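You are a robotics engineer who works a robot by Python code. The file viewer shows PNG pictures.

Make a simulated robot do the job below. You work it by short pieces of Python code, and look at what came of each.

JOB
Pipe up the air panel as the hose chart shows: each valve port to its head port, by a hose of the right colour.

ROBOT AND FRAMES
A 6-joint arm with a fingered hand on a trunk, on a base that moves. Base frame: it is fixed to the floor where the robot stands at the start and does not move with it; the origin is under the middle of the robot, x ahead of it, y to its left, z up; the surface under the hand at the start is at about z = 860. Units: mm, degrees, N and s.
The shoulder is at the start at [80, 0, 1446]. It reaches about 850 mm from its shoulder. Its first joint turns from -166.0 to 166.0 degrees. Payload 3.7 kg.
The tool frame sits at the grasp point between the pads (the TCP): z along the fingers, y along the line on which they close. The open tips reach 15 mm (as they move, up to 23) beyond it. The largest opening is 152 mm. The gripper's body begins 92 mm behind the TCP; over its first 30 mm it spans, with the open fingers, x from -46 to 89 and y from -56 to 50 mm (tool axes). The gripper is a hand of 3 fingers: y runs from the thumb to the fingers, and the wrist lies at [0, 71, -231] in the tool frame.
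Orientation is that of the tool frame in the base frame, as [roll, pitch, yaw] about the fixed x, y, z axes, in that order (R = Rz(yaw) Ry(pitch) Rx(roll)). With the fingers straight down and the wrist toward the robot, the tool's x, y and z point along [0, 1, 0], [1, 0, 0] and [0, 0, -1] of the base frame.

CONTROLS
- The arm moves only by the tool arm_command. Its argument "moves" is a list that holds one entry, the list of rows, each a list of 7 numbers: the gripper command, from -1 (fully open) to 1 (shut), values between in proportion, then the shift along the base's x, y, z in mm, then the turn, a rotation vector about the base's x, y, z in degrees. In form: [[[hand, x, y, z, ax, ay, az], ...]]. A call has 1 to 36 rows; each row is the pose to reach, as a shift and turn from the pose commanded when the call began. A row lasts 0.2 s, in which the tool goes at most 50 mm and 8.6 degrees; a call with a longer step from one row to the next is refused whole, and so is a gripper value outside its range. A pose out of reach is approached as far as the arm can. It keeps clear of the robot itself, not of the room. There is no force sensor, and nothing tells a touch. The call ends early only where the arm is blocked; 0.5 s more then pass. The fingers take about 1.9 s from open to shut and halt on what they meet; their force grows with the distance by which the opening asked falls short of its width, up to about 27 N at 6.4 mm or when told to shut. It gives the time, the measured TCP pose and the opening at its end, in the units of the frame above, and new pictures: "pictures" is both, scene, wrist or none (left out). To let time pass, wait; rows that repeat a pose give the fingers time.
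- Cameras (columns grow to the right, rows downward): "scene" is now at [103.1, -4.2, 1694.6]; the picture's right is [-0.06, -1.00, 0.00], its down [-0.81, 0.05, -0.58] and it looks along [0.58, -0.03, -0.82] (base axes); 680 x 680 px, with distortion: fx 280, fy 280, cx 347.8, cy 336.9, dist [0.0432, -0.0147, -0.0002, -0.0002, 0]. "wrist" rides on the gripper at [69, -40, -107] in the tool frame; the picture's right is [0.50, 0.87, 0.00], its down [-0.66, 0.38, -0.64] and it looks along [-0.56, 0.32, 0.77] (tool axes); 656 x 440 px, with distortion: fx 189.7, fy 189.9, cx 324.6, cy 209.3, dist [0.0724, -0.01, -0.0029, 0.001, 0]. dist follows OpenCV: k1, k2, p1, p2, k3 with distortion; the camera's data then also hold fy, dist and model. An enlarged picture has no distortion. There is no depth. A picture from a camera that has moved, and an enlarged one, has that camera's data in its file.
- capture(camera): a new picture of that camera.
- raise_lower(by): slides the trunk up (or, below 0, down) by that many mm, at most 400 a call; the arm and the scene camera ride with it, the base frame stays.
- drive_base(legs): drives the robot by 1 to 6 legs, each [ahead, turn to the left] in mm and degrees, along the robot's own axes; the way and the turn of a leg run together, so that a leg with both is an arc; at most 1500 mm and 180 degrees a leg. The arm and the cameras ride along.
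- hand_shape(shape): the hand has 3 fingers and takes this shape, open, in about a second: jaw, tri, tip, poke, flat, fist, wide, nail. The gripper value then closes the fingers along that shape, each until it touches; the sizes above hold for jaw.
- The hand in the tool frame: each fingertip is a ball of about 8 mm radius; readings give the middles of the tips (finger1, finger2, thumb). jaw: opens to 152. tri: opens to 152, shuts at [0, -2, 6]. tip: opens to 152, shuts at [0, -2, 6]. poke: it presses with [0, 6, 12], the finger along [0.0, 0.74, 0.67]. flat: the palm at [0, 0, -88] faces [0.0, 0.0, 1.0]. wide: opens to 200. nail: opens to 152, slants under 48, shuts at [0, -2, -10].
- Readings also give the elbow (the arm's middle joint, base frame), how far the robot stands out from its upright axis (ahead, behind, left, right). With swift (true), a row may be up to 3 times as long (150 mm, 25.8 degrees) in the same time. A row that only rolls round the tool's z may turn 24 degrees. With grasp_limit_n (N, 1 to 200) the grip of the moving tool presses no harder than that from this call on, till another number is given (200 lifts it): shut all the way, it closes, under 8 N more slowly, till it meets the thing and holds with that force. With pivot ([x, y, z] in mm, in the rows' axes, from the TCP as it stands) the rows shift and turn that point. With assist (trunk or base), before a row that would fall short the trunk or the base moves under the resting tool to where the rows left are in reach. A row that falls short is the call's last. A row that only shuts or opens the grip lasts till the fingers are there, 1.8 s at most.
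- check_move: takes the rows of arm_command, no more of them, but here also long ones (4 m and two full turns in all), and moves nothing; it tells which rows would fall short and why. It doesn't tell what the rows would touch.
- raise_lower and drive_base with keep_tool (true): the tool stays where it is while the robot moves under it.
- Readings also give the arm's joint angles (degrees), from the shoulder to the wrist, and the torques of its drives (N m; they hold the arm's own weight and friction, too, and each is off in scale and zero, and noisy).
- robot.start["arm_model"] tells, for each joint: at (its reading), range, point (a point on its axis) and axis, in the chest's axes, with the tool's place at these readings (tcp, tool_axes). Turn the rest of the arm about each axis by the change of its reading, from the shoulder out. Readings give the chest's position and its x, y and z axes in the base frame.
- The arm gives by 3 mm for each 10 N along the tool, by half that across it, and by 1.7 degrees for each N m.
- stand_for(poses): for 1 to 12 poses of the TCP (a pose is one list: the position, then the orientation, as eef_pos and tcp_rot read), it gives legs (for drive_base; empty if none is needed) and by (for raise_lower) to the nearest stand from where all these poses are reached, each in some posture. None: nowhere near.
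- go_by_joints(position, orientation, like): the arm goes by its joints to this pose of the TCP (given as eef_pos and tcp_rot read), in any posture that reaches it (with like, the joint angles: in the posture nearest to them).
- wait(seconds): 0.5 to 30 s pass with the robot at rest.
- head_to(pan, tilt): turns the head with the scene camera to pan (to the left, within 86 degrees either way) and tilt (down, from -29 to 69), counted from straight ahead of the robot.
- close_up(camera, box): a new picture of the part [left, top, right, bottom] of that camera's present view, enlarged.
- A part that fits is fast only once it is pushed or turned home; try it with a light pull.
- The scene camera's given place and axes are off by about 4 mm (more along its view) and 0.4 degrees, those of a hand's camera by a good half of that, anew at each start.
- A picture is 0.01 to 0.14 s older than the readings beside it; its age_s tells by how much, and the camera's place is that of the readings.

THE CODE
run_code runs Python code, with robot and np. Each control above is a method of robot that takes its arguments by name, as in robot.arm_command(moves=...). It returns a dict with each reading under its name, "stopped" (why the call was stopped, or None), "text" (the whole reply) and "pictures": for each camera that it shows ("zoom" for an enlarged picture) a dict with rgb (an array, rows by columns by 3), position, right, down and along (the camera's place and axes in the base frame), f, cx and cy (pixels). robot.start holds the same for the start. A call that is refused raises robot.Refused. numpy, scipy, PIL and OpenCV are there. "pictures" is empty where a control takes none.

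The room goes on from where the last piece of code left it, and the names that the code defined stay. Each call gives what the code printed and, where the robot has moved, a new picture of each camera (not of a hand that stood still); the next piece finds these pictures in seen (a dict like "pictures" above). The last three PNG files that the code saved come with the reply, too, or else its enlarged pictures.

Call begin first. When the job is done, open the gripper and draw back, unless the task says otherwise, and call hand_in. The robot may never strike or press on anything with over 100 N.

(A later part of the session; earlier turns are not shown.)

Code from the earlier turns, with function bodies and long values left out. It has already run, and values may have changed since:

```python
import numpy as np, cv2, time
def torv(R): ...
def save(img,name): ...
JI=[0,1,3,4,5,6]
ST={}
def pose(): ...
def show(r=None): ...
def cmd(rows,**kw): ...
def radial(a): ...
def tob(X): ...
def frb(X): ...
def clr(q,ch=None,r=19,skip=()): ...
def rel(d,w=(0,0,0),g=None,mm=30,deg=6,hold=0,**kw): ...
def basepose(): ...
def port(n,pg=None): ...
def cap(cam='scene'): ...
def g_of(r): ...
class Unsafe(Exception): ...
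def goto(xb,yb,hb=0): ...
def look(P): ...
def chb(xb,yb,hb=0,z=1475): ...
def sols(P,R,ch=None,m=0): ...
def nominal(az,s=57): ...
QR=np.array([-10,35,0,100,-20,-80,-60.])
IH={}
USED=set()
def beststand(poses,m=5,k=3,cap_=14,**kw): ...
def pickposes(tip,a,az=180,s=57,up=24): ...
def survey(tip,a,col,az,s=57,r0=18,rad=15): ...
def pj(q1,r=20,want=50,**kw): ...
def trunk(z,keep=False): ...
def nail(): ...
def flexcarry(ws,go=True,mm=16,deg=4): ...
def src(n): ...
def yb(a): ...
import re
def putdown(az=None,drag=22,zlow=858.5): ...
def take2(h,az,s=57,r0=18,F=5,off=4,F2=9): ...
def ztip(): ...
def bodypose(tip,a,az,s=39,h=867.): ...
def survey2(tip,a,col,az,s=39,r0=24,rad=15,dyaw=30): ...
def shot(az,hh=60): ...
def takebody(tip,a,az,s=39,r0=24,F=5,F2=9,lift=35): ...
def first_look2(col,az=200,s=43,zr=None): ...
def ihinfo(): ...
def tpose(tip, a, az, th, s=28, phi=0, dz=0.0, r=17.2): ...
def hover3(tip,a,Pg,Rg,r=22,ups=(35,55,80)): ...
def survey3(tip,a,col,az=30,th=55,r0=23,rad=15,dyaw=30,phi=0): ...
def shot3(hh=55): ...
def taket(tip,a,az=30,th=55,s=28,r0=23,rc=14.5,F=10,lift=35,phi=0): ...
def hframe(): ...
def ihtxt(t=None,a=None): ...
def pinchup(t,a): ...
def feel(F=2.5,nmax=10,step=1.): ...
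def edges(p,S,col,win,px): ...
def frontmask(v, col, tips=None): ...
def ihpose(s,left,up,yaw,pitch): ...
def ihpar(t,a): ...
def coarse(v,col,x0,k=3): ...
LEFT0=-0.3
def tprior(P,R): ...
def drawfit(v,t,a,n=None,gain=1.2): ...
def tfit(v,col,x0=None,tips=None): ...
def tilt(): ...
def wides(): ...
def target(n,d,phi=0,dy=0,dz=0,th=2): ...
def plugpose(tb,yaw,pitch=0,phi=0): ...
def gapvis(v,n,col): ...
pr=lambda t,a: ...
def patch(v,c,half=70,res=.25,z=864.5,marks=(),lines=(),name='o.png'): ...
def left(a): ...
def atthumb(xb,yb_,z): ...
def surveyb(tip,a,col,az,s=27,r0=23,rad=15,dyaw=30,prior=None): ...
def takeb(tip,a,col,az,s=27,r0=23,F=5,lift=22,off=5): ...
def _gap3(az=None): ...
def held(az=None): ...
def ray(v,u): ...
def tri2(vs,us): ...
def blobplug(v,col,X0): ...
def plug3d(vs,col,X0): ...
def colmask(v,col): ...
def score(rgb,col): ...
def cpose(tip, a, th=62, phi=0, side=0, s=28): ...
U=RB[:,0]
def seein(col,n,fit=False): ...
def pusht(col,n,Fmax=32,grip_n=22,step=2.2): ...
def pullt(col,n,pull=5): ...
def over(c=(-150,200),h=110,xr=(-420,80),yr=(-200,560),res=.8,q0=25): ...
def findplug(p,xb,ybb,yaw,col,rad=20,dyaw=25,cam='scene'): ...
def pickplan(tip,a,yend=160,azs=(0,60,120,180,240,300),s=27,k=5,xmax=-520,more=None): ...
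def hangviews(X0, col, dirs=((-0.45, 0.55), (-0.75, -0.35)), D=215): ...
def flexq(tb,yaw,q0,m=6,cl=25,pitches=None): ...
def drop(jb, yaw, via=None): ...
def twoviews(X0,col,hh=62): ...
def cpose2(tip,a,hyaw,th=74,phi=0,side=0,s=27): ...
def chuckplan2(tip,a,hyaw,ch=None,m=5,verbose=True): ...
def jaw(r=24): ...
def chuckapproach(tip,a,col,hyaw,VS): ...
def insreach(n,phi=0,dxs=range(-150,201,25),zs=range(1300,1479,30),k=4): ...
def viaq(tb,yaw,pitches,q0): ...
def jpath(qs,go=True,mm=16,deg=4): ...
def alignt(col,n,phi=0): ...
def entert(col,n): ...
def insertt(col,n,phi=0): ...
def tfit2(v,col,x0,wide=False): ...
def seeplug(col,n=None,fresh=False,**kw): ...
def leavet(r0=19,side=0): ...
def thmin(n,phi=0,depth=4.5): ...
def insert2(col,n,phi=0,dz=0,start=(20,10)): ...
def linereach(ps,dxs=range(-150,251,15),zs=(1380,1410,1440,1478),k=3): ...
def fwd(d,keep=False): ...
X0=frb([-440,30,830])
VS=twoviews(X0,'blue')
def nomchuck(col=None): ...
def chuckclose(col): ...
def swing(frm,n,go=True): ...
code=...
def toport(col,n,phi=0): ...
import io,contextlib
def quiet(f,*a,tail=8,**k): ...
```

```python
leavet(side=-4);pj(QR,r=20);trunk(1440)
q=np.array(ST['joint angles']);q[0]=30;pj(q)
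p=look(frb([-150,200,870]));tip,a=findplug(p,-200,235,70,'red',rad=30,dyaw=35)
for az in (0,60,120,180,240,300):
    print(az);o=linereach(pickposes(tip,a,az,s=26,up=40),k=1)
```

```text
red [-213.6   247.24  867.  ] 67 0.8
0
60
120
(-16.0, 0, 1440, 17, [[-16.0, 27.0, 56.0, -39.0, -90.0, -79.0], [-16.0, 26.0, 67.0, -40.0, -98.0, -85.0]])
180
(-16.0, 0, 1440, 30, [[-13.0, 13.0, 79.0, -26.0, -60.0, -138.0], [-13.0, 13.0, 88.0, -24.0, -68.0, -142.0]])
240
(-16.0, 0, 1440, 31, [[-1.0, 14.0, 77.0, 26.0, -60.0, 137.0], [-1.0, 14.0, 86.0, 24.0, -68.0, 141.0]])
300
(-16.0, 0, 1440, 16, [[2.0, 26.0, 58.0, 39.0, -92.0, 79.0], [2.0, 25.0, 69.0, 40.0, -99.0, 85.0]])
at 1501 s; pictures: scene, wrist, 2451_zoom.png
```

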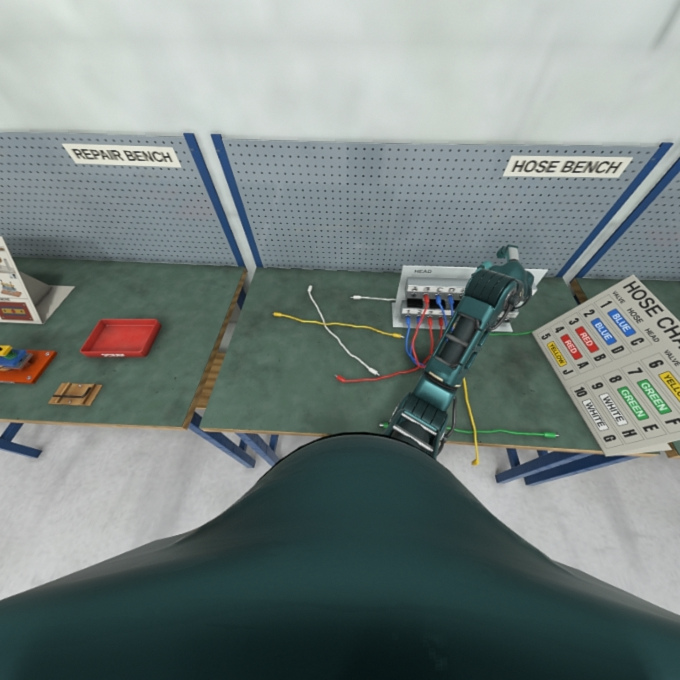

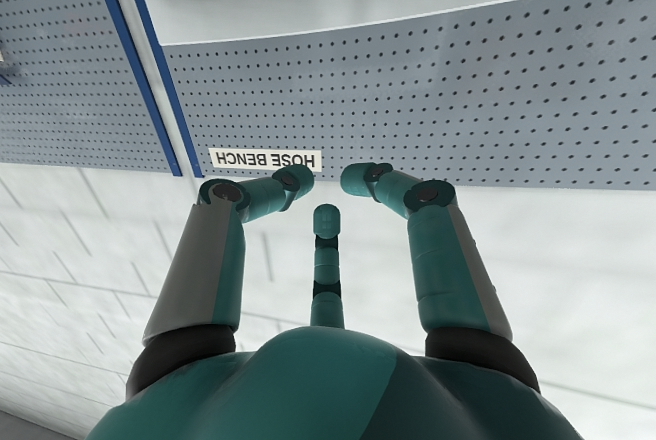

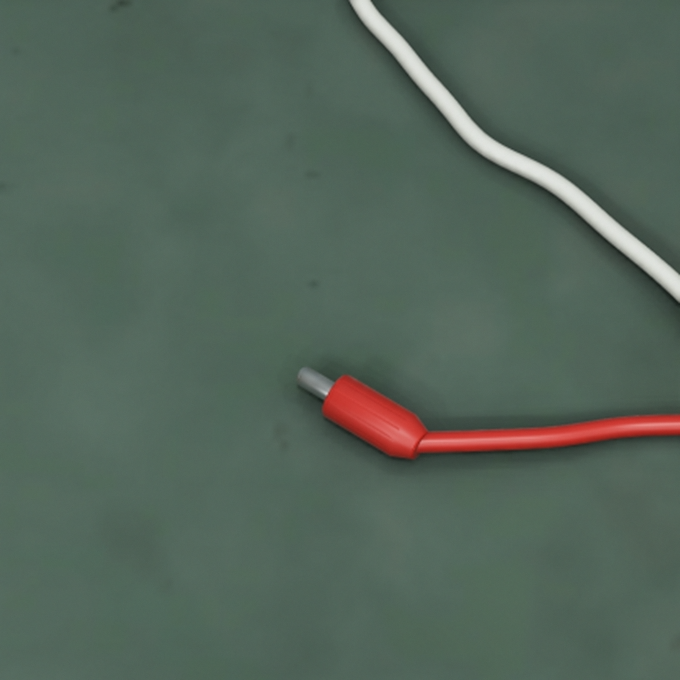

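```python
pj(QR,r=23);nail();tip,a=surveyb(tip,a,'red',240,s=26)
takeb(tip,a,'red',240,s=26,lift=30)
flexcarry([([-290,200,925],100)]);trunk(1478,keep=True);fwd(-30,keep=True)
drop([-422,-45],165,via=[([-380,100,920],130)])
X0=frb([-435,-45,830]);VS=twoviews(X0,'red');tip,a=plug3d(VS,'red',X0)
```

```text
grasp q [ -1.  14.   0.  78.  26. -60. 137.]
plug [619.73 201.28 867.53] b [-210.31  244.96  867.53] yaw 52.6 [(34, 71, 110)] 0.77
touch [(871.6, -0.2), (870.9, -0.3), (871.1, -0.5), (868.1, 0.2), (868.1, -0.2), (868.7, 2.2)]
shut [[12.7, 8.0, -9.5], [-16.6, 9.4, -9.5], [-0.2, -19.9, -9.5]] 20.1
lifted [[12.2, 6.9, -10.8], [-15.6, 8.7, -10.5], [0.2, -14.2, -11.0]] 15.6
  via ([-290, 200, 925], 100) pitch 0 roll 0 [ 10.  10.   0.  96.  40. -96. 107.]
  clear 28.9 32.0 yaw change 40
base [-767.9  172.7   -0.2] None
drop [-30, 0, 0]
  via ([-380, 100, 920], 130) pitch -15 roll 0 [  20.    3.    0.   98.   28. -108.   64.]
  pose [  51.   -1.    0.   95.   12. -109.   -8.]
  clear 56.1 35.4 yaw change 65
plug [-443.2   -63.35  812.07] yaw -0 pitch -89 rear [-443.65  -63.35  854.07] [(0, 19, 95), (24, 74, 98)]
Traceback (most recent call last):
  File "code217", line 5, in <module>
    X0=frb([-435,-45,830]);VS=twoviews(X0,'red');tip,a=plug3d(VS,'red',X0)
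                                                       ~~~~~~^^^^^^^^^^^^^
Unsafe: poor fit
at 1550 s; pictures: scene, wrist, o.png, a.png, b.png
```

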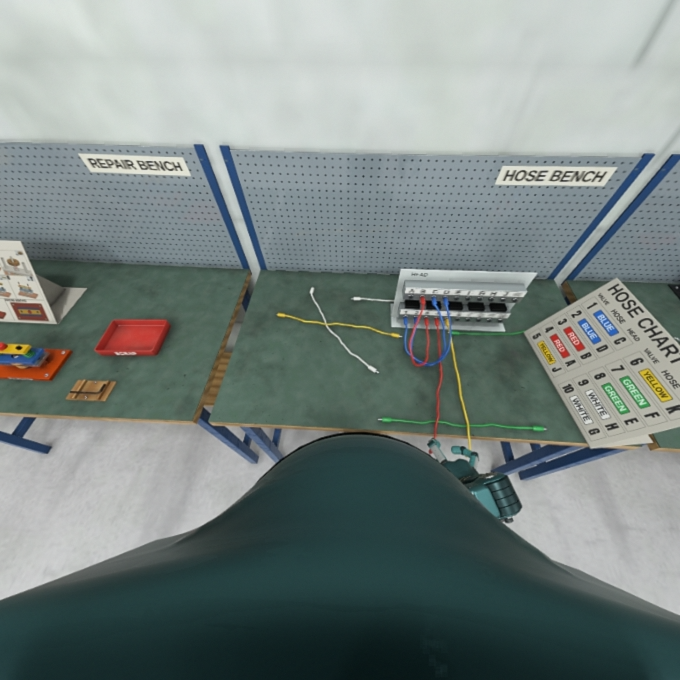

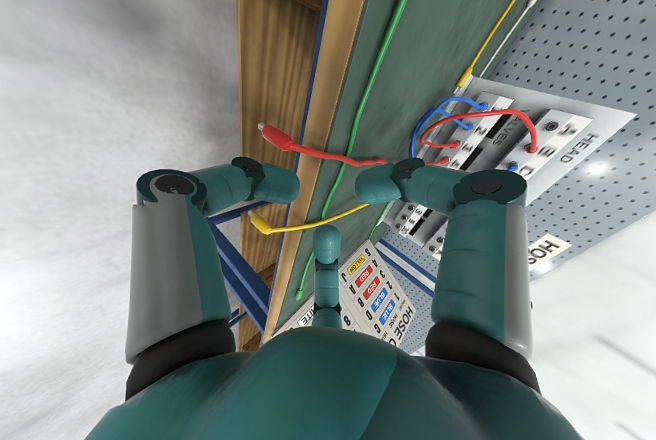

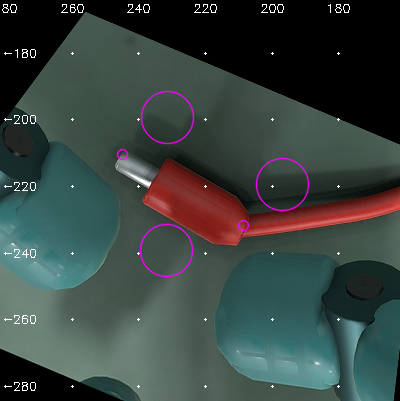

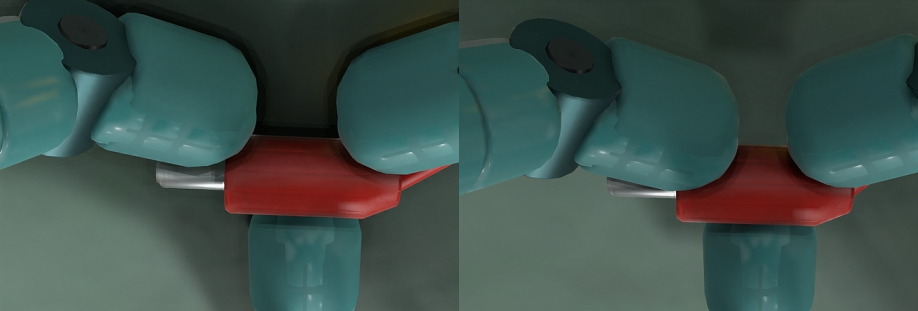

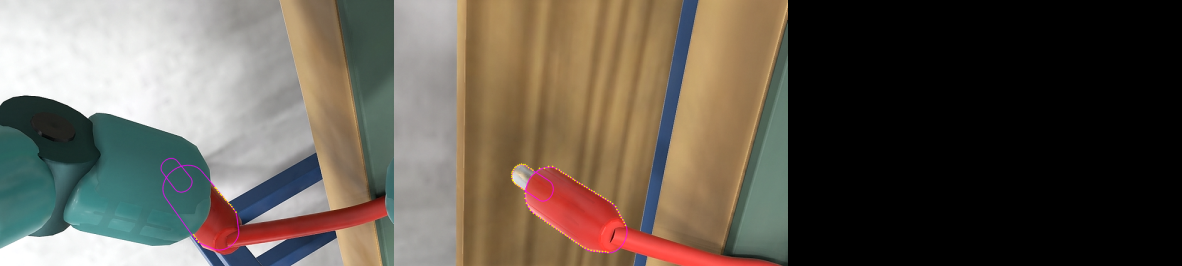

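```python
tip=frb([-443.3,-63.3,812]);a=np.array([0,0,-1.])
pj(QR,r=28);jaw();goto(-760,0,0);nomchuck('red');o=insreach('A',k=2)
tip,a=chuckapproach(tip,a,'red',-5,None)
```

```text
base [-751.6    -1.32    1.26]
(-20.0, 0, 1478, 22, [11.0, 13.0, 75.0, 60.0, -51.0, -1.0], [9.0, 30.0, 43.0, 73.0, -43.0, -19.0])
(-19.0, 0, 1450, 30, [11.0, 13.0, 82.0, 56.0, -54.0, 6.0], [9.0, 28.0, 54.0, 65.0, -46.0, -8.0])
chuck (0.0, 74, 0, 0, array([ -0., -24., 100., -50., -54., -85.]))
hover fit [0.4 1.6 0.7] [(2, 66, 77)]
in fingers s 83.8 left 19.6 up 45.2 yaw 3.3 pitch 5.9 [] off [59.4  7.9 42.4]
at 1575 s; pictures: scene, wrist, a.png
```

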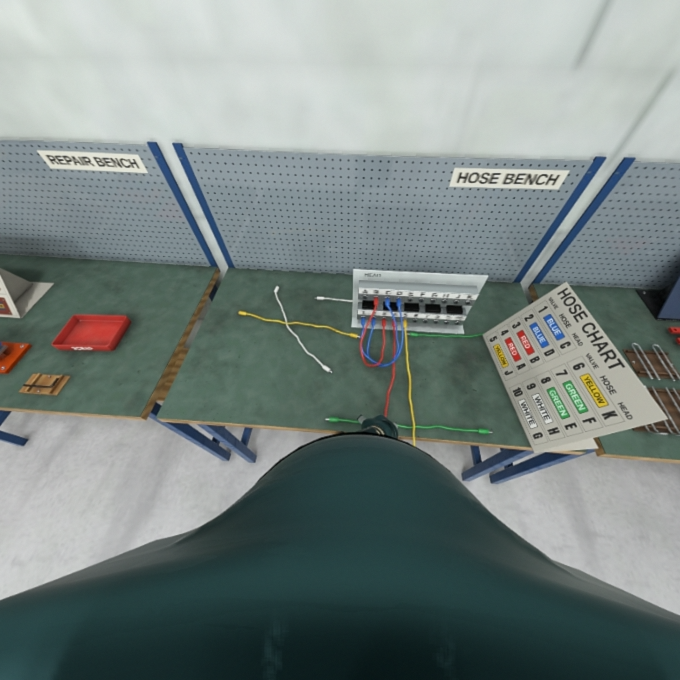

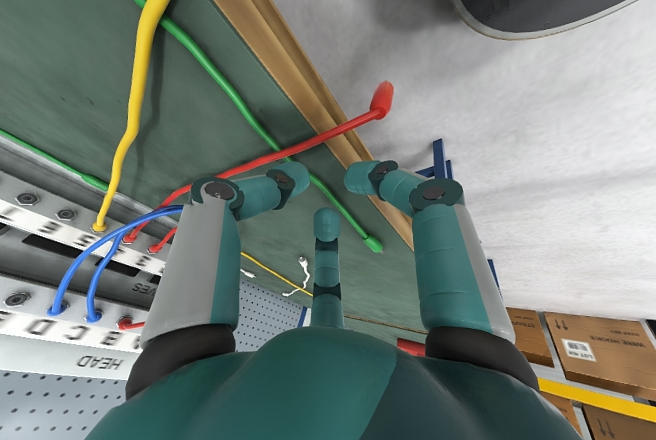

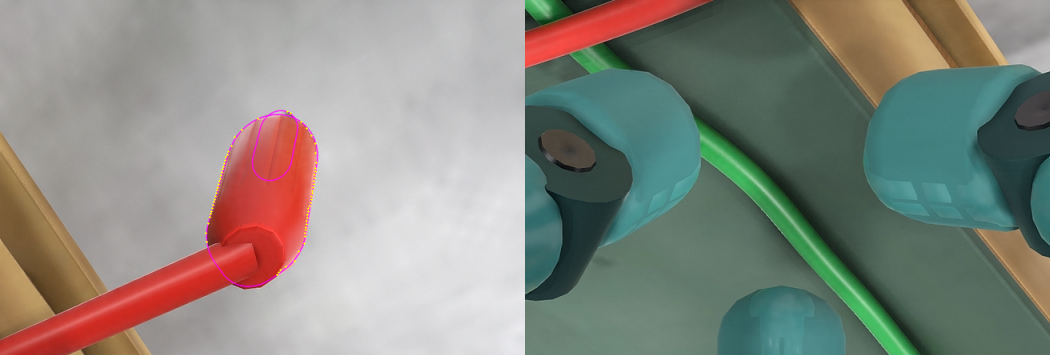

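```python
print(ST['text'][:520]);print(tob(pose()[0]),clr(np.array(ST['joint angles']),r=23))
Pg,Rg=cpose2(tip,a,-5,74,0,0);P,R=pose();r=robot.check_move(moves=[[[g_of(23),*(Pg-P),*torv(Rg@R.T)]]]);print(r['text'][:800])
```

```text
t: 1574.5
eef_pos: [391.8, -67.2, 904.8]
tcp_rot: [-173.5, 19.9, -164.0]
grip_width: 29.5
shape: jaw
fingertips: [[20.7, 11.1, 6.3], [-20.2, 11.0, 6.2], [0.0, -22.4, 6.2]]
joint angles: [-1.8, -22.6, 0.0, 112.2, -43.0, -61.7, -89.9]
joint torques: [-0.5, 0.71, -1.16, 5.47, -0.38, 0.38, 0.18]
elbow: [33.3, 24.2, 1149.2]
out of reach, approached as far as the arm can: row 1 (row 1: the arm would meet the robot's body; short by 5.0 mm and 0.0 degrees)
joints allow a turn about the tool's z of: [90.0, 0.0]
trunk travel
[[-404.04  -49.16  904.8 ]] (np.float64(32.9), 'table')
would fall short: row 1 (row 1: the arm would meet the robot's body; short by 73.0 mm and 6.0 degrees; no clear posture reaches the last pose from here; it does with the base -100.0 mm ahead and 0.0 to the left; it does with the tool turned by [-13.0, 7.0, -4.0] degrees about the base axes; with assist the robot looks for a place from which the rows are in reach)
fingertips at the last pose, as now bent (base frame): [[328.0, -71.0, 834.0], [365.0, -59.0, 844.0], [356.0, -97.0, 843.0]]
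at 1575 s; pictures: scene, wrist
```

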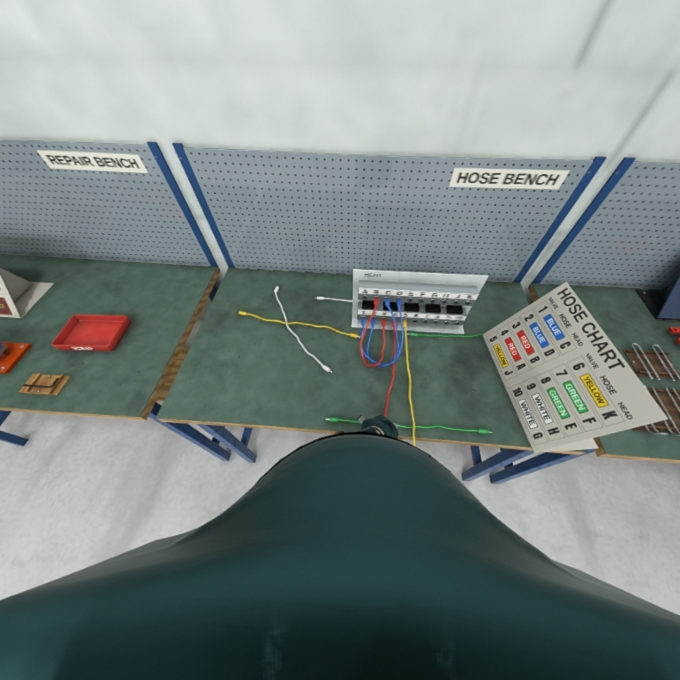

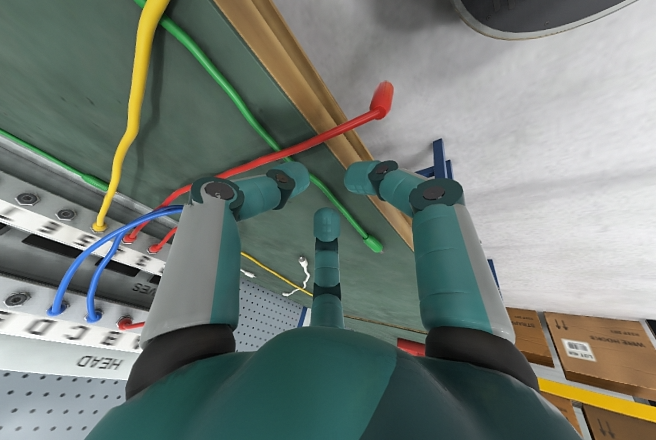

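```python
code='''
if '_cmd0' not in globals(): _cmd0=cmd
def cmd(rows,**kw):
    r=_cmd0(rows,**kw);m=re.search(r'short by ([0-9.]+) mm and ([0-9.]+) deg',r['text'])
    if m and (float(m.group(1))>2 or float(m.group(2))>1.5): raise Unsafe([l for l in r['text'].splitlines() if 'short by' in l][0])
    if r['stopped']: raise Unsafe('stopped: '+str(r['stopped']))
    return r
'''
open('lib73.py','w').write(code);exec(code)
fwd(-80,keep=True);nomchuck('red');o=insreach('A',k=1)
tip,a=chuckapproach(tip,a,'red',-5,None)
```

```text
base [-834.8   -3.3    1.3] None
(-16.1, 0, 1360, 20, [9.0, 28.0, 77.0, 49.0, -59.0, 17.0], [8.0, 45.0, 41.0, 61.0, -47.0, -2.0])
chuck (0.0, 74, 0, 0, array([  0., -12.,  92., -47., -56., -88.]))
hover fit [-0.1  0.4 -1.5] [(16, 70, 93)]
in fingers s 28.3 left 1.3 up 4.3 yaw 0.7 pitch 1.9 [(23, 70, 98)] off [-2.2 -2.8  0.2]
at 1581 s; pictures: scene, wrist, a.png
```

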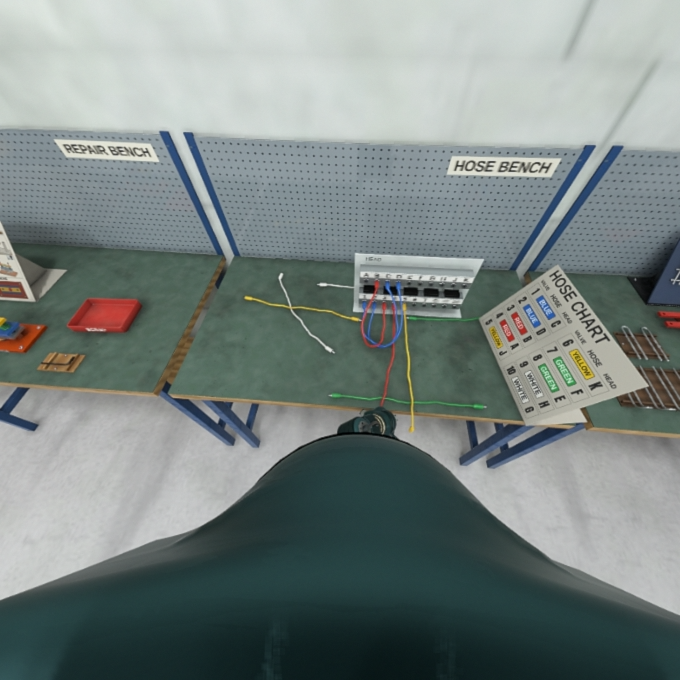

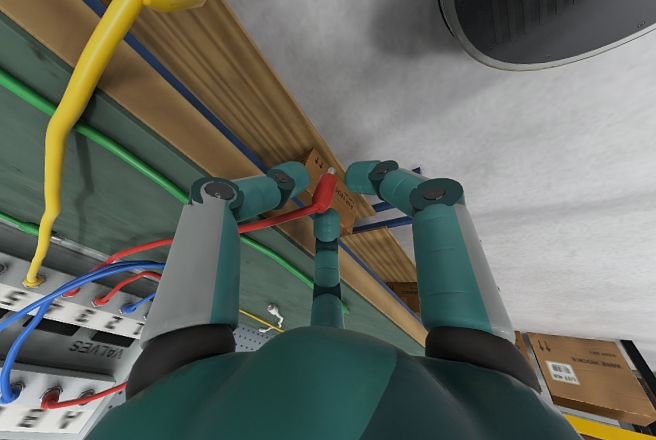

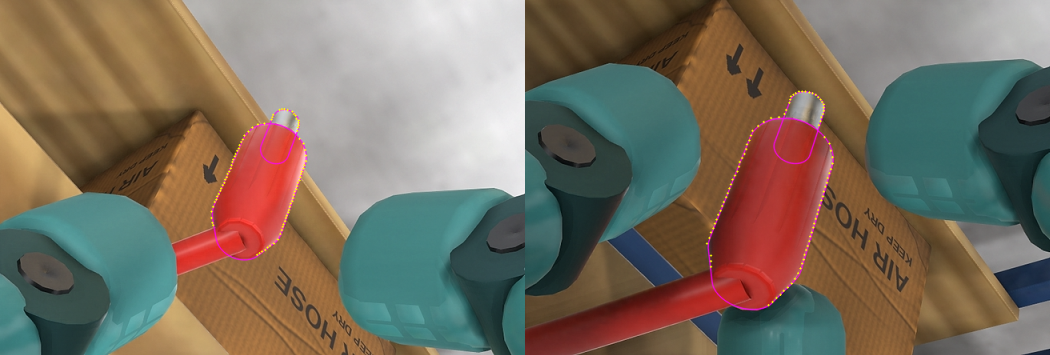

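```python
chuckclose('red');quiet(swing,'4','A',tail=2);toport('red','A');show()
```

```text
[[11.7, 7.3, 5.9], [-10.9, 5.6, 6.0], [0.3, -11.0, 5.7]] 9.4
ih s 25.1 left -0.7 up 7.0 yaw -1.0 pitch -2.4(15, 24)
[  10.   14.    0.   91.  -26. -104. -112.] -68 -30
[  22.   30.    0.   66.   -1. -106. -123.] -40 -45
[  33.   34.    0.   51.   25. -106. -102.] -15 -45
[ 34.  26.   0.  46.  67. -99. -65.] 15 -15
clear 42.3 len/az/off [(400, 204, 100), (390, 199, 94), (382, 195, 90), (376, 192, 87), (368, 193, 83), (362, 193, 80), (355, 194, 79), (350, 196, 79)
  via ([-175, np.float64(10.0), 1088], 8) pitch 15 roll 0 [ 17.   9.   0.  74.  81. -58. -31.]
  clear 133.6 131.6 yaw change -37
(-15.1, 0, 1330, 24, [9.0, 30.0, 80.0, 48.0, -62.0, 20.0], [8.0, 46.0, 46.0, 57.0, -51.0, 3.0])
(-20.0, 0, 1330, 24, [9.0, 30.0, 80.0, 48.0, -62.0, 20.0], [8.0, 46.0, 46.0, 57.0, -51.0, 3.0])
  pose [ 10.  25.   0.  94.  46. -69.  27.]
  pose [  9.  29.   0.  82.  48. -63.  20.]
  clear 157.7 62.6 yaw change -8
ih s 25.5 left -0.8 up 6.9 yaw -1.1 pitch -4.6(14, 23) e [-49.5  -0.6  21.6] yaw -0.1 pitch -1.9 cam 15
t 1609.0 pos [719.8, -56.7, 1053.6] rot [100.2, -59.3, 75.4] w 9.4 q [9.4, 29.2, 0.0, 81.6, 48.1, -62.9, 20.1] stop None
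at 1609 s; pictures: scene, wrist, b.png
```

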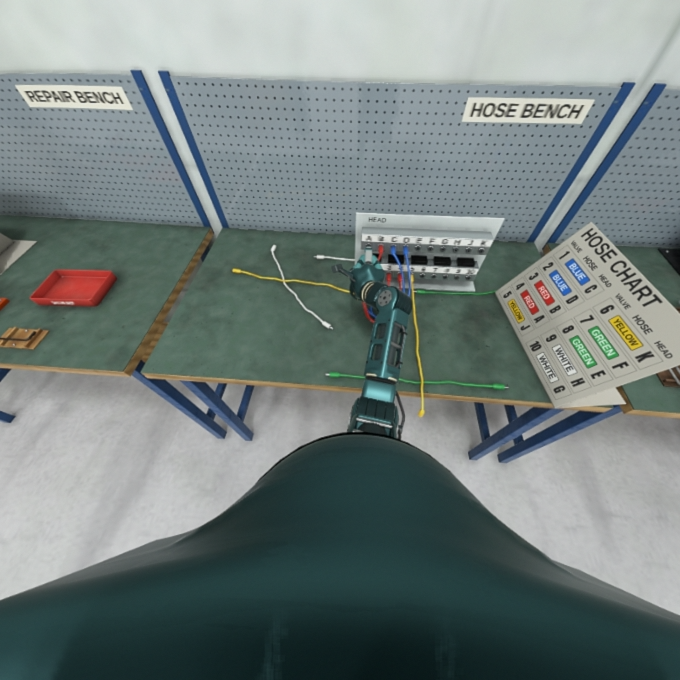

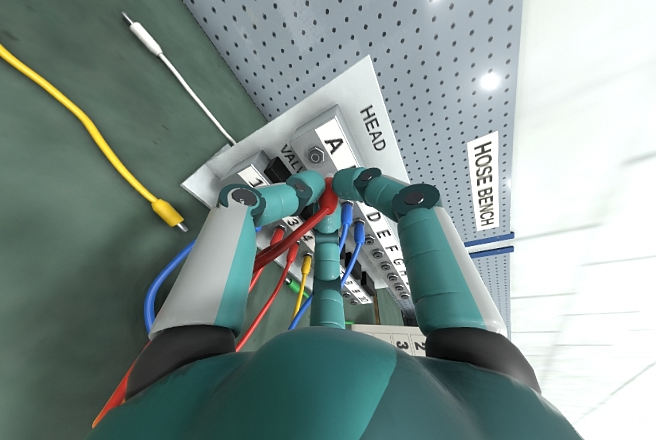

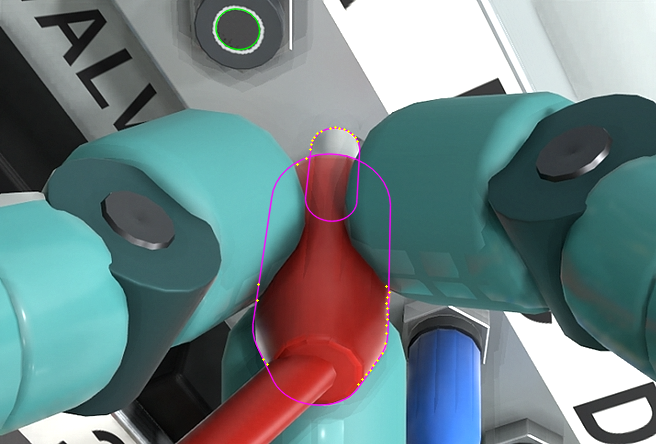

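```python
def setprior():
    global LEFT0
    T=np.array(ST['fingertips']);r=np.hypot(T[:,0],T[:,1]);c=2/3*sum((ri-r.mean())*radial(k) for ri,k in zip(r,(30,150,270)));f,l,u=hframe()
    LEFT0=float(-0.25+0.6*c@l);IH['up0']=float(6.4+0.6*c@u);print('prior',round(LEFT0,1),round(IH['up0'],1))
setprior();ok=quiet(insertt,'red','A',tail=11)
```

```text
prior -0.7 6.9
ih s 25.6 left -0.8 up 6.8 yaw -0.9 pitch -4.4(14, 22) e [-15.    0.1   1.5] yaw 0.2 pitch 0.2 cam 6
spread [0.2 0.1 0.  0.1 0.1]
...
  e [-1.5  1.3  0.1] yp 0.2 0.2 exp 13.2 gap [10.7 11.3 11.  11.4 11.4 11.6] F [ 3.8  1.2 -1.8] cam 3
  e [ 0.5 -0.3 -0.7] yp 0.1 0.3 exp 11.2 gap [11.8 12.5 11.9 12.2 12.3 12.3] F [ 4.2  1.5 -1.8] cam 3
  e [ 1.5 -0.2 -0.2] yp 0.1 0.2 exp 10.2 gap [10.1 11.1 10.6 10.7 10.8 10.5] F [ 3.3  1.5 -1.8] cam 3
  e [ 2.9 -0.2 -0.1] yp 0.2 0.3 exp 8.8 gap [9.8 9.6 9.5 9.5 9.2] F [ 0.1  1.4 -1.8] cam 3
  e [ 4.5 -0.2  0. ] yp 0.1 0.3 exp 7.2 gap [8.8 8.6 8.4 8.4 8.1] F [ 0.2  1.5 -1.1] cam 3
  e [ 6.6 -0.3  0.2] yp 0.1 0.3 exp 5.1 gap [6.6 6.7 6.3 6.2 6. ] F [ 0.3  1.4 -1.3] cam 4
  e [7.2 0.2 0.2] yp 0.1 0.3 exp 4.5 gap [6.  5.6 5.1 5.2 5. ] F [-3.5  0.5 -0.5] cam 4
  e [8.3 0.4 0.1] yp 0.1 0.4 exp 3.4 gap [ 4.9  4.7  4.3  4.5 16.7] F [-6.  -0.4  0.1] cam 4
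  e [9.2 0.4 0.3] yp 0.1 0.3 exp 2.5 gap [ 3.6  4.   3.3  3.4 15.4] F [-7.1  0.2 -1.1] cam 3
  e [12.8  0.1  0. ] yp -0.0 0.4 exp -1.1 gap [ 0.9 13.4  0.   0.  12.6 15.9] F [-9.6 -1.1  0.8] cam 4
slip
at 1623 s; pictures: scene, wrist, a.png
```

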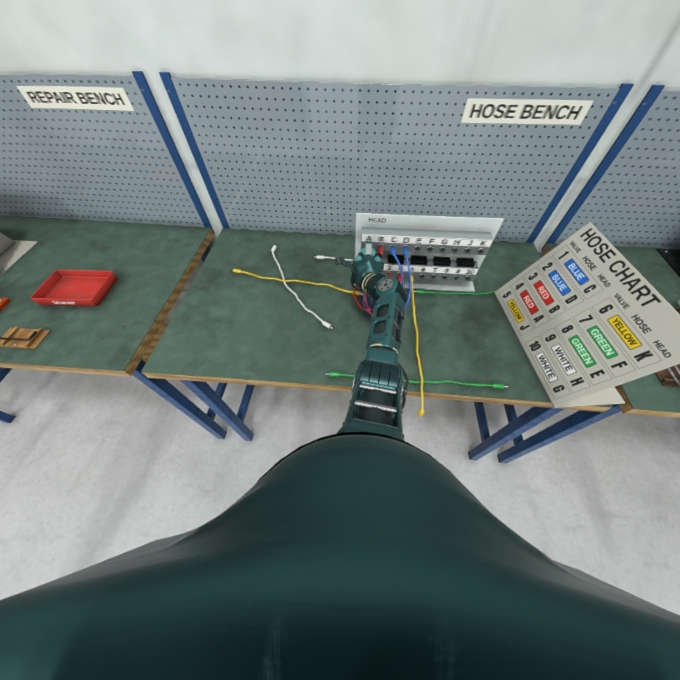

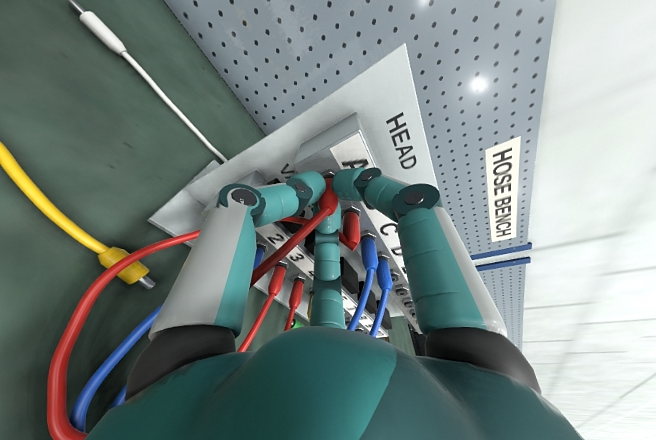

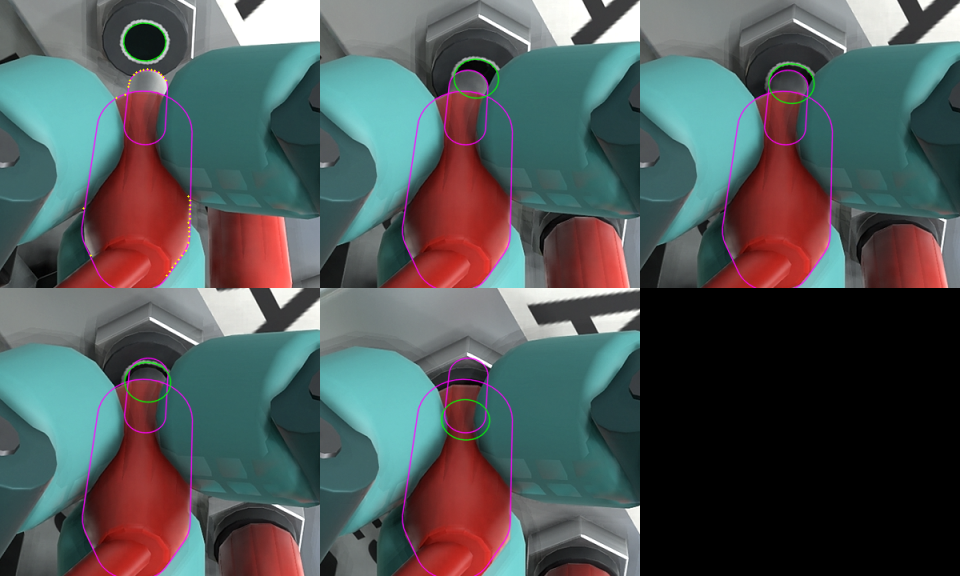

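```python
code=open('lib54.py').read().replace("F=force3(IH['T0']);v.pop('edge',None)","F=force3(IH['T0']);v.pop('edge',None);g2=g[np.abs(g-(12.7-e[0]))<5];g=g2 if len(g2)>=2 else g")
open('lib74.py','w').write(code);exec(code)
for i in range(2): rel(1.3*U,hold=2);seein('red','A')
ok=pullt('red','A',pull=8.5);save(IH['im'],'a.png')
```

```text
e [13.2  0.  -0. ] yp -0.1 0.4 exp -1.5 gap [-0.2 -0.3] F [-6.4 -0.5  0.1] cam 4
  e [13.1  0.2  0.3] yp -0.0 0.3 exp -1.4 gap [-0.2 -0.4 -0.4] F [-8.8 -0.7  0.2] cam 4
  e [12.4 -0.1  0.1] yp -0.0 0.4 exp -0.7 gap [-0.1 -0.3  0.2] F [ 8.7  1.  -0.6] cam 3
SEATED A
at 1628 s; pictures: scene, wrist, a.png
```

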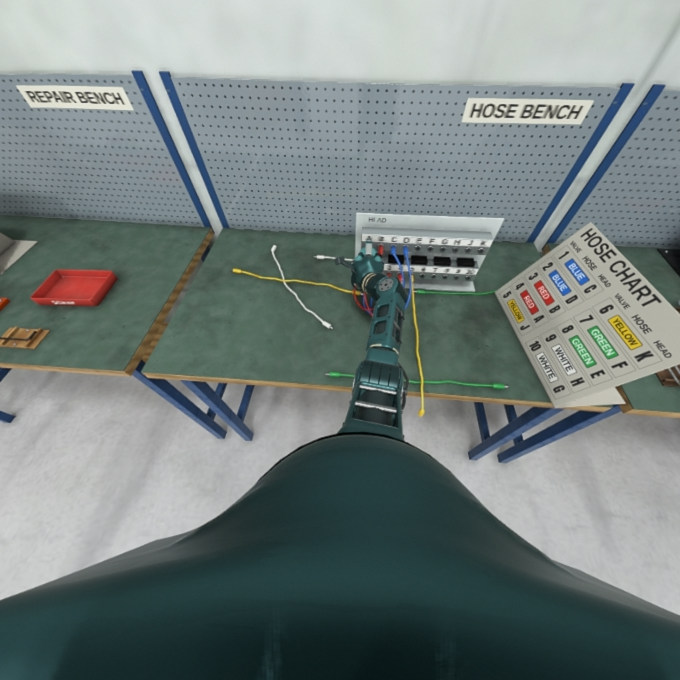

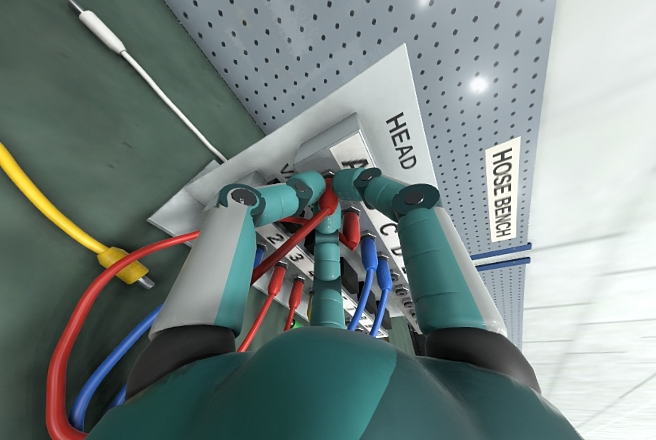

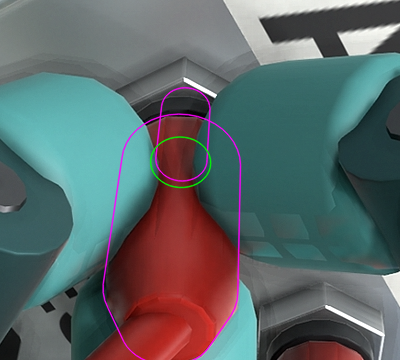

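```python
leavet(side=3)
print(tob(pose()[0]), ST['joint angles'])
```

```text
[[ -85.81    4.6  1144.9 ]] [9.3, 32.8, 0.0, 94.2, 44.5, -72.5, 31.4]
at 1636 s; pictures: scene, wrist
```

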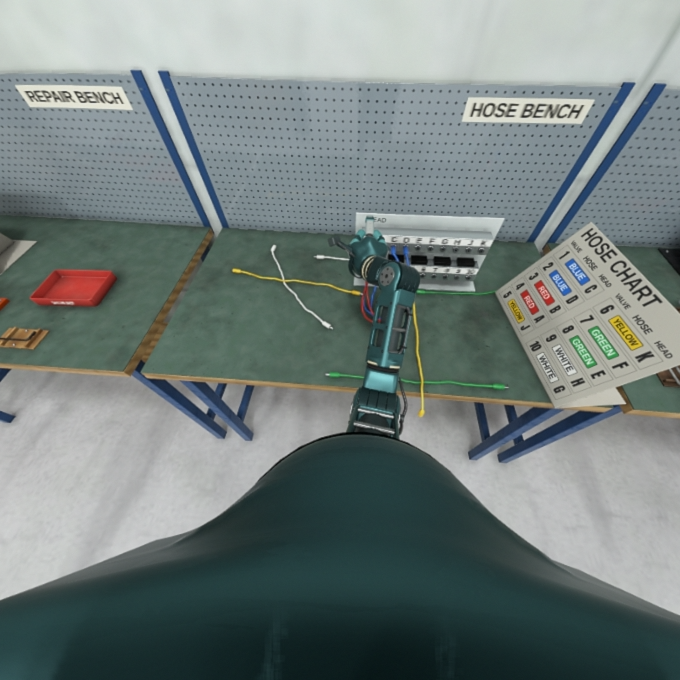

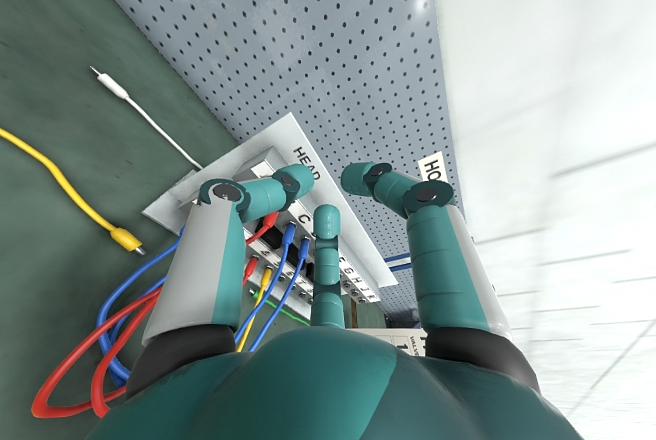

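```python
import inspect
r=over(c=(-100,100),h=130,xr=(-450,260),yr=(-620,560),res=1.0)
print(type(r))
```

```text
<class 'dict'>
at 1641 s; pictures: scene, wrist, o.png
```

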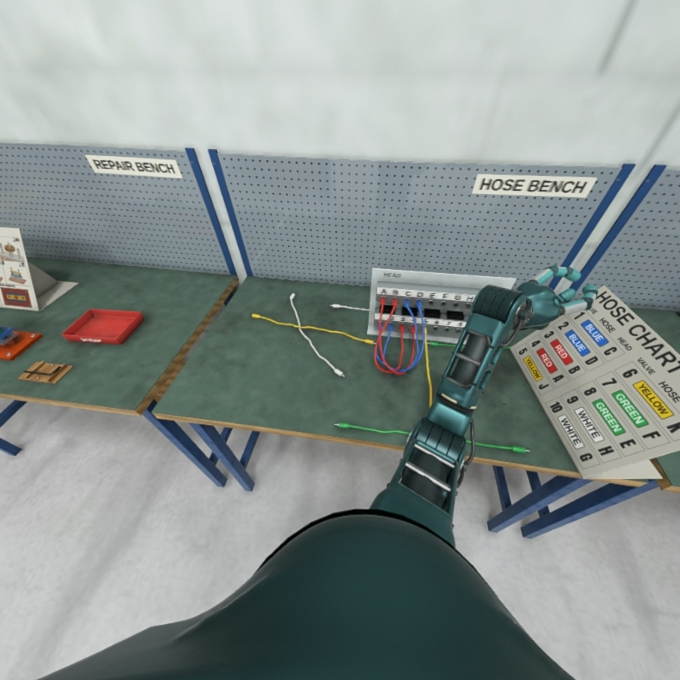

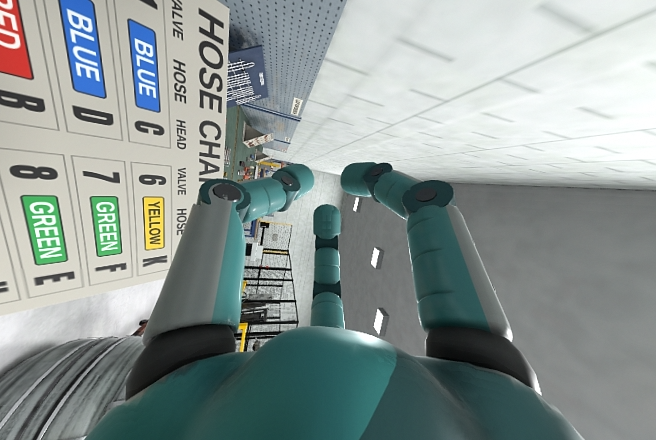

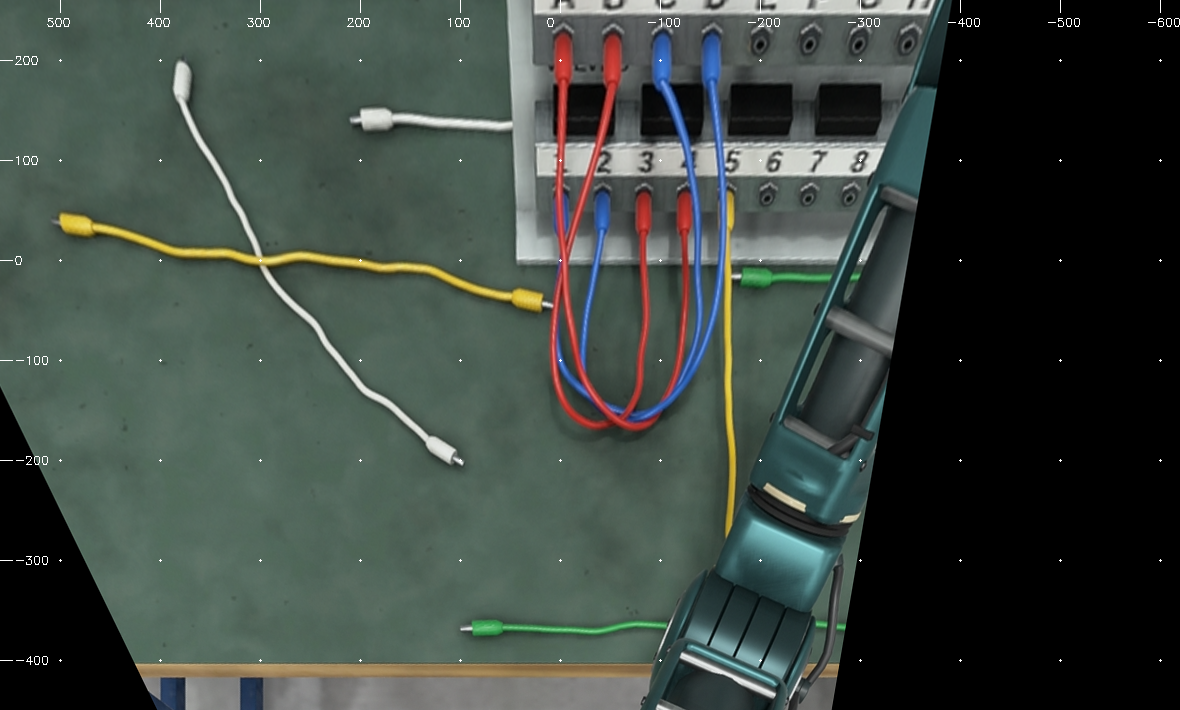

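```python
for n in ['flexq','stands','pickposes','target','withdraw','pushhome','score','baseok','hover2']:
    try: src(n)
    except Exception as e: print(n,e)
p=r
IH.clear()
tip,a=findplug(cap('scene'),-367,100,90,'green')
print(USED)
```

```text
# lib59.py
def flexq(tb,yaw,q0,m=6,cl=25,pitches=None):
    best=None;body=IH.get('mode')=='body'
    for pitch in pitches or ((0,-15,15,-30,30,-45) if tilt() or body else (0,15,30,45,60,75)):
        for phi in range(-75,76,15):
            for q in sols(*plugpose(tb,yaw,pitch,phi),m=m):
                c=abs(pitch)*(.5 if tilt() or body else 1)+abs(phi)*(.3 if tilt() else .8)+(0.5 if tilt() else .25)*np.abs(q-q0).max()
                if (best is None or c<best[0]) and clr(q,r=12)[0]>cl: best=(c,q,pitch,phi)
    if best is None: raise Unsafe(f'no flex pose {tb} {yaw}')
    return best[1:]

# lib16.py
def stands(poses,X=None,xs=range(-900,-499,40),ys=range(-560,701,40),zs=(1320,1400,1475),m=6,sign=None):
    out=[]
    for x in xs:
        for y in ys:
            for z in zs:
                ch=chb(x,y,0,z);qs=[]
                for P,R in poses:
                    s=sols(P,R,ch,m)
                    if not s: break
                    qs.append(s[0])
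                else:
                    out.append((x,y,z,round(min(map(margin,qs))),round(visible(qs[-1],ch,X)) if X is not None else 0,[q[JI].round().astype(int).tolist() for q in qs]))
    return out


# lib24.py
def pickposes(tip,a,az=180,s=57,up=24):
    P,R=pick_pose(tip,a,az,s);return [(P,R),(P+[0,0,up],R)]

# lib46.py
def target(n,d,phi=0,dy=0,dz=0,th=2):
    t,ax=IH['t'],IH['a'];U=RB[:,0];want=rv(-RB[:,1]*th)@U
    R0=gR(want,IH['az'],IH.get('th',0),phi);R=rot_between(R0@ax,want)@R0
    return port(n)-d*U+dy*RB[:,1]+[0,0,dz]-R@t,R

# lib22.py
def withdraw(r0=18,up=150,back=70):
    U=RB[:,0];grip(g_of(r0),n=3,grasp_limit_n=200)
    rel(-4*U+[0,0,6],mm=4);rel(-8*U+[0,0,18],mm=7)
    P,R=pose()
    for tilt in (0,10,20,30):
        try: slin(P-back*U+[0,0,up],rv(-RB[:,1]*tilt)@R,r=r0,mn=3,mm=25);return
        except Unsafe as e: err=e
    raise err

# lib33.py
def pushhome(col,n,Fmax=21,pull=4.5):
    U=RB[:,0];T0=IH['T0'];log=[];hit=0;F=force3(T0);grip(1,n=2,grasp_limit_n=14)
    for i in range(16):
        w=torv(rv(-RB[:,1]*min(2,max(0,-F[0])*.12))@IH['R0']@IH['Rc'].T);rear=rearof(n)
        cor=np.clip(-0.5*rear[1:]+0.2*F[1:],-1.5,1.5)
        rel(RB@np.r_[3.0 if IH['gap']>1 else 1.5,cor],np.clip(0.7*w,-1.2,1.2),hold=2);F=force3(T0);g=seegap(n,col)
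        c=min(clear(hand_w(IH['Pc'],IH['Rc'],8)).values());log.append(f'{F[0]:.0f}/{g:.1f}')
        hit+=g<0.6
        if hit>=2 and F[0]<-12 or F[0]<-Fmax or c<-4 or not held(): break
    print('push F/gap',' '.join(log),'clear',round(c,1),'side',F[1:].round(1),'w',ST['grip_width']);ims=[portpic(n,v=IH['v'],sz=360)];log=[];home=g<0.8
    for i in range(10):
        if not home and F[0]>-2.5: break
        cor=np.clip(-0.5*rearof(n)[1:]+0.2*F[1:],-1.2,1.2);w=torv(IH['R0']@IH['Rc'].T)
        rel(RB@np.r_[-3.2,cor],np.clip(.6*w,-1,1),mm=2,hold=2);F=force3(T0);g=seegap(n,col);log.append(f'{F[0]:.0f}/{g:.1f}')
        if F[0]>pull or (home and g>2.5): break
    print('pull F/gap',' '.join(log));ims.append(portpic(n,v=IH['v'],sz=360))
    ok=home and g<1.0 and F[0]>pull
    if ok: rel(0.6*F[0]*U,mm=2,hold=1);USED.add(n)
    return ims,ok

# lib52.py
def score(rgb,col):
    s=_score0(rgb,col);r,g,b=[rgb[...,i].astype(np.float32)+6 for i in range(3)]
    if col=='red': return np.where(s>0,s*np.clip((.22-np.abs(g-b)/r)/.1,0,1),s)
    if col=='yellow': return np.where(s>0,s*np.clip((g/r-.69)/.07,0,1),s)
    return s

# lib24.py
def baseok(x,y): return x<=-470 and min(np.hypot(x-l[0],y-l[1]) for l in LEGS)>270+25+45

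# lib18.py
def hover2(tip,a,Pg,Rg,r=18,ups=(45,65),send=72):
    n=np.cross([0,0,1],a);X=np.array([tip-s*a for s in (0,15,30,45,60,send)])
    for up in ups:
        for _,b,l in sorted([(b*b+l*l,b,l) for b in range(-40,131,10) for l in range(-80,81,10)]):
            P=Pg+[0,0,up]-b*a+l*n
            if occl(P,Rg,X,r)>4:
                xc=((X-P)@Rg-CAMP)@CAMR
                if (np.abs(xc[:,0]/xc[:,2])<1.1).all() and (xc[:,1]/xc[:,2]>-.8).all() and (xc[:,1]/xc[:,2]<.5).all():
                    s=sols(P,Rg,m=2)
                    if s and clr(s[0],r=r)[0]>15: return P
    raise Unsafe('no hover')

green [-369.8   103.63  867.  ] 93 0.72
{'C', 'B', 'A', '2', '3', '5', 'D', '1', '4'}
at 1641 s; pictures: 2659_zoom.png
```

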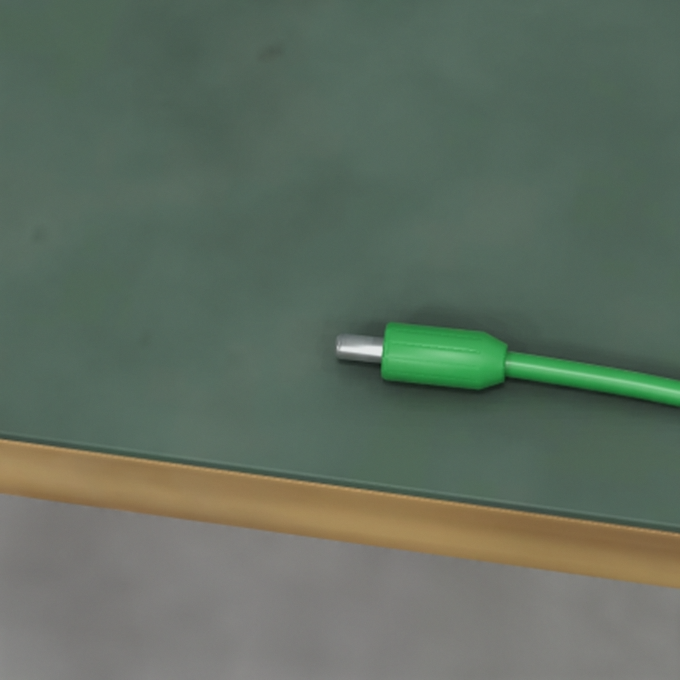

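```python
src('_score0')
IH.clear();IH['az']=180;IH['t'],IH['a']=nominal(180,57)
pp=pickposes(tip,a,180,57,up=60)
for s in beststand(pp,k=8,xs=range(-1000,-700,25),ys=range(-300,500,40)): print(s)
print(basepose(), JI)
x,y,h=basepose()
print(sols(*target('7',45,0,dz=10,th=2),chb(-620,-3,0,1420),3))
```

```text
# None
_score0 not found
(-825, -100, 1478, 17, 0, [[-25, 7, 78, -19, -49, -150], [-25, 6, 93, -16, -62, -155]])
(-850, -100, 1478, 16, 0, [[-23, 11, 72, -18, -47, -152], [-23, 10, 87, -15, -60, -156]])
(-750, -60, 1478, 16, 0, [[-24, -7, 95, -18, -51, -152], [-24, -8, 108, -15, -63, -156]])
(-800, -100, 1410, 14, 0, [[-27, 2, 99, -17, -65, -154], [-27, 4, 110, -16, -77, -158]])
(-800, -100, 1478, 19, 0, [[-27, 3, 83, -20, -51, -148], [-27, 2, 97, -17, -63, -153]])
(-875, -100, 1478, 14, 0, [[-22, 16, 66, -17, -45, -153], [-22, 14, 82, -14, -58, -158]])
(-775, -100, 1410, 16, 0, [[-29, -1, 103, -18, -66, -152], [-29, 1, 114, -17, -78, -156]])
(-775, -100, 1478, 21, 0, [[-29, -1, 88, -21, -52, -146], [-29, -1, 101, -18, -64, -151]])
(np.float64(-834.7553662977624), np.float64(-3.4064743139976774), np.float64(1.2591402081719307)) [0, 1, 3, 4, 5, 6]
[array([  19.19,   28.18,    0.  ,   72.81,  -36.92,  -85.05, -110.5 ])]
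at 1641 s; pictures: none, as the robot has not moved
```

```python
trunk(1478);pj(QR,r=23);print(tob(pose()[0]))
goto(-790,-90,0)
nail()
look(frb([-300,50,870]))
tip,a=findplug(cap('scene'),-369,103,92,'green')
tip,a,h=survey(tip,a,'green',180)
print(tob(tip),yb(a))
```

```text
[[-114.01  133.33 1278.2 ]]
base [-791.16  -87.34   -1.64]
green [-368.98  106.9   867.  ] 91 0.61
grasp q [ -29.    2.    0.   85.  -22.  -52. -145.]
plug [443.47  76.98 867.87] b [-370.22  100.22  867.87] yaw 85.2 [(33, 76, 110)] 0.82
kink 1.0
[[-370.22  100.22  867.87]] 92.13910678748618
at 1665 s; pictures: scene, wrist, b.png
```

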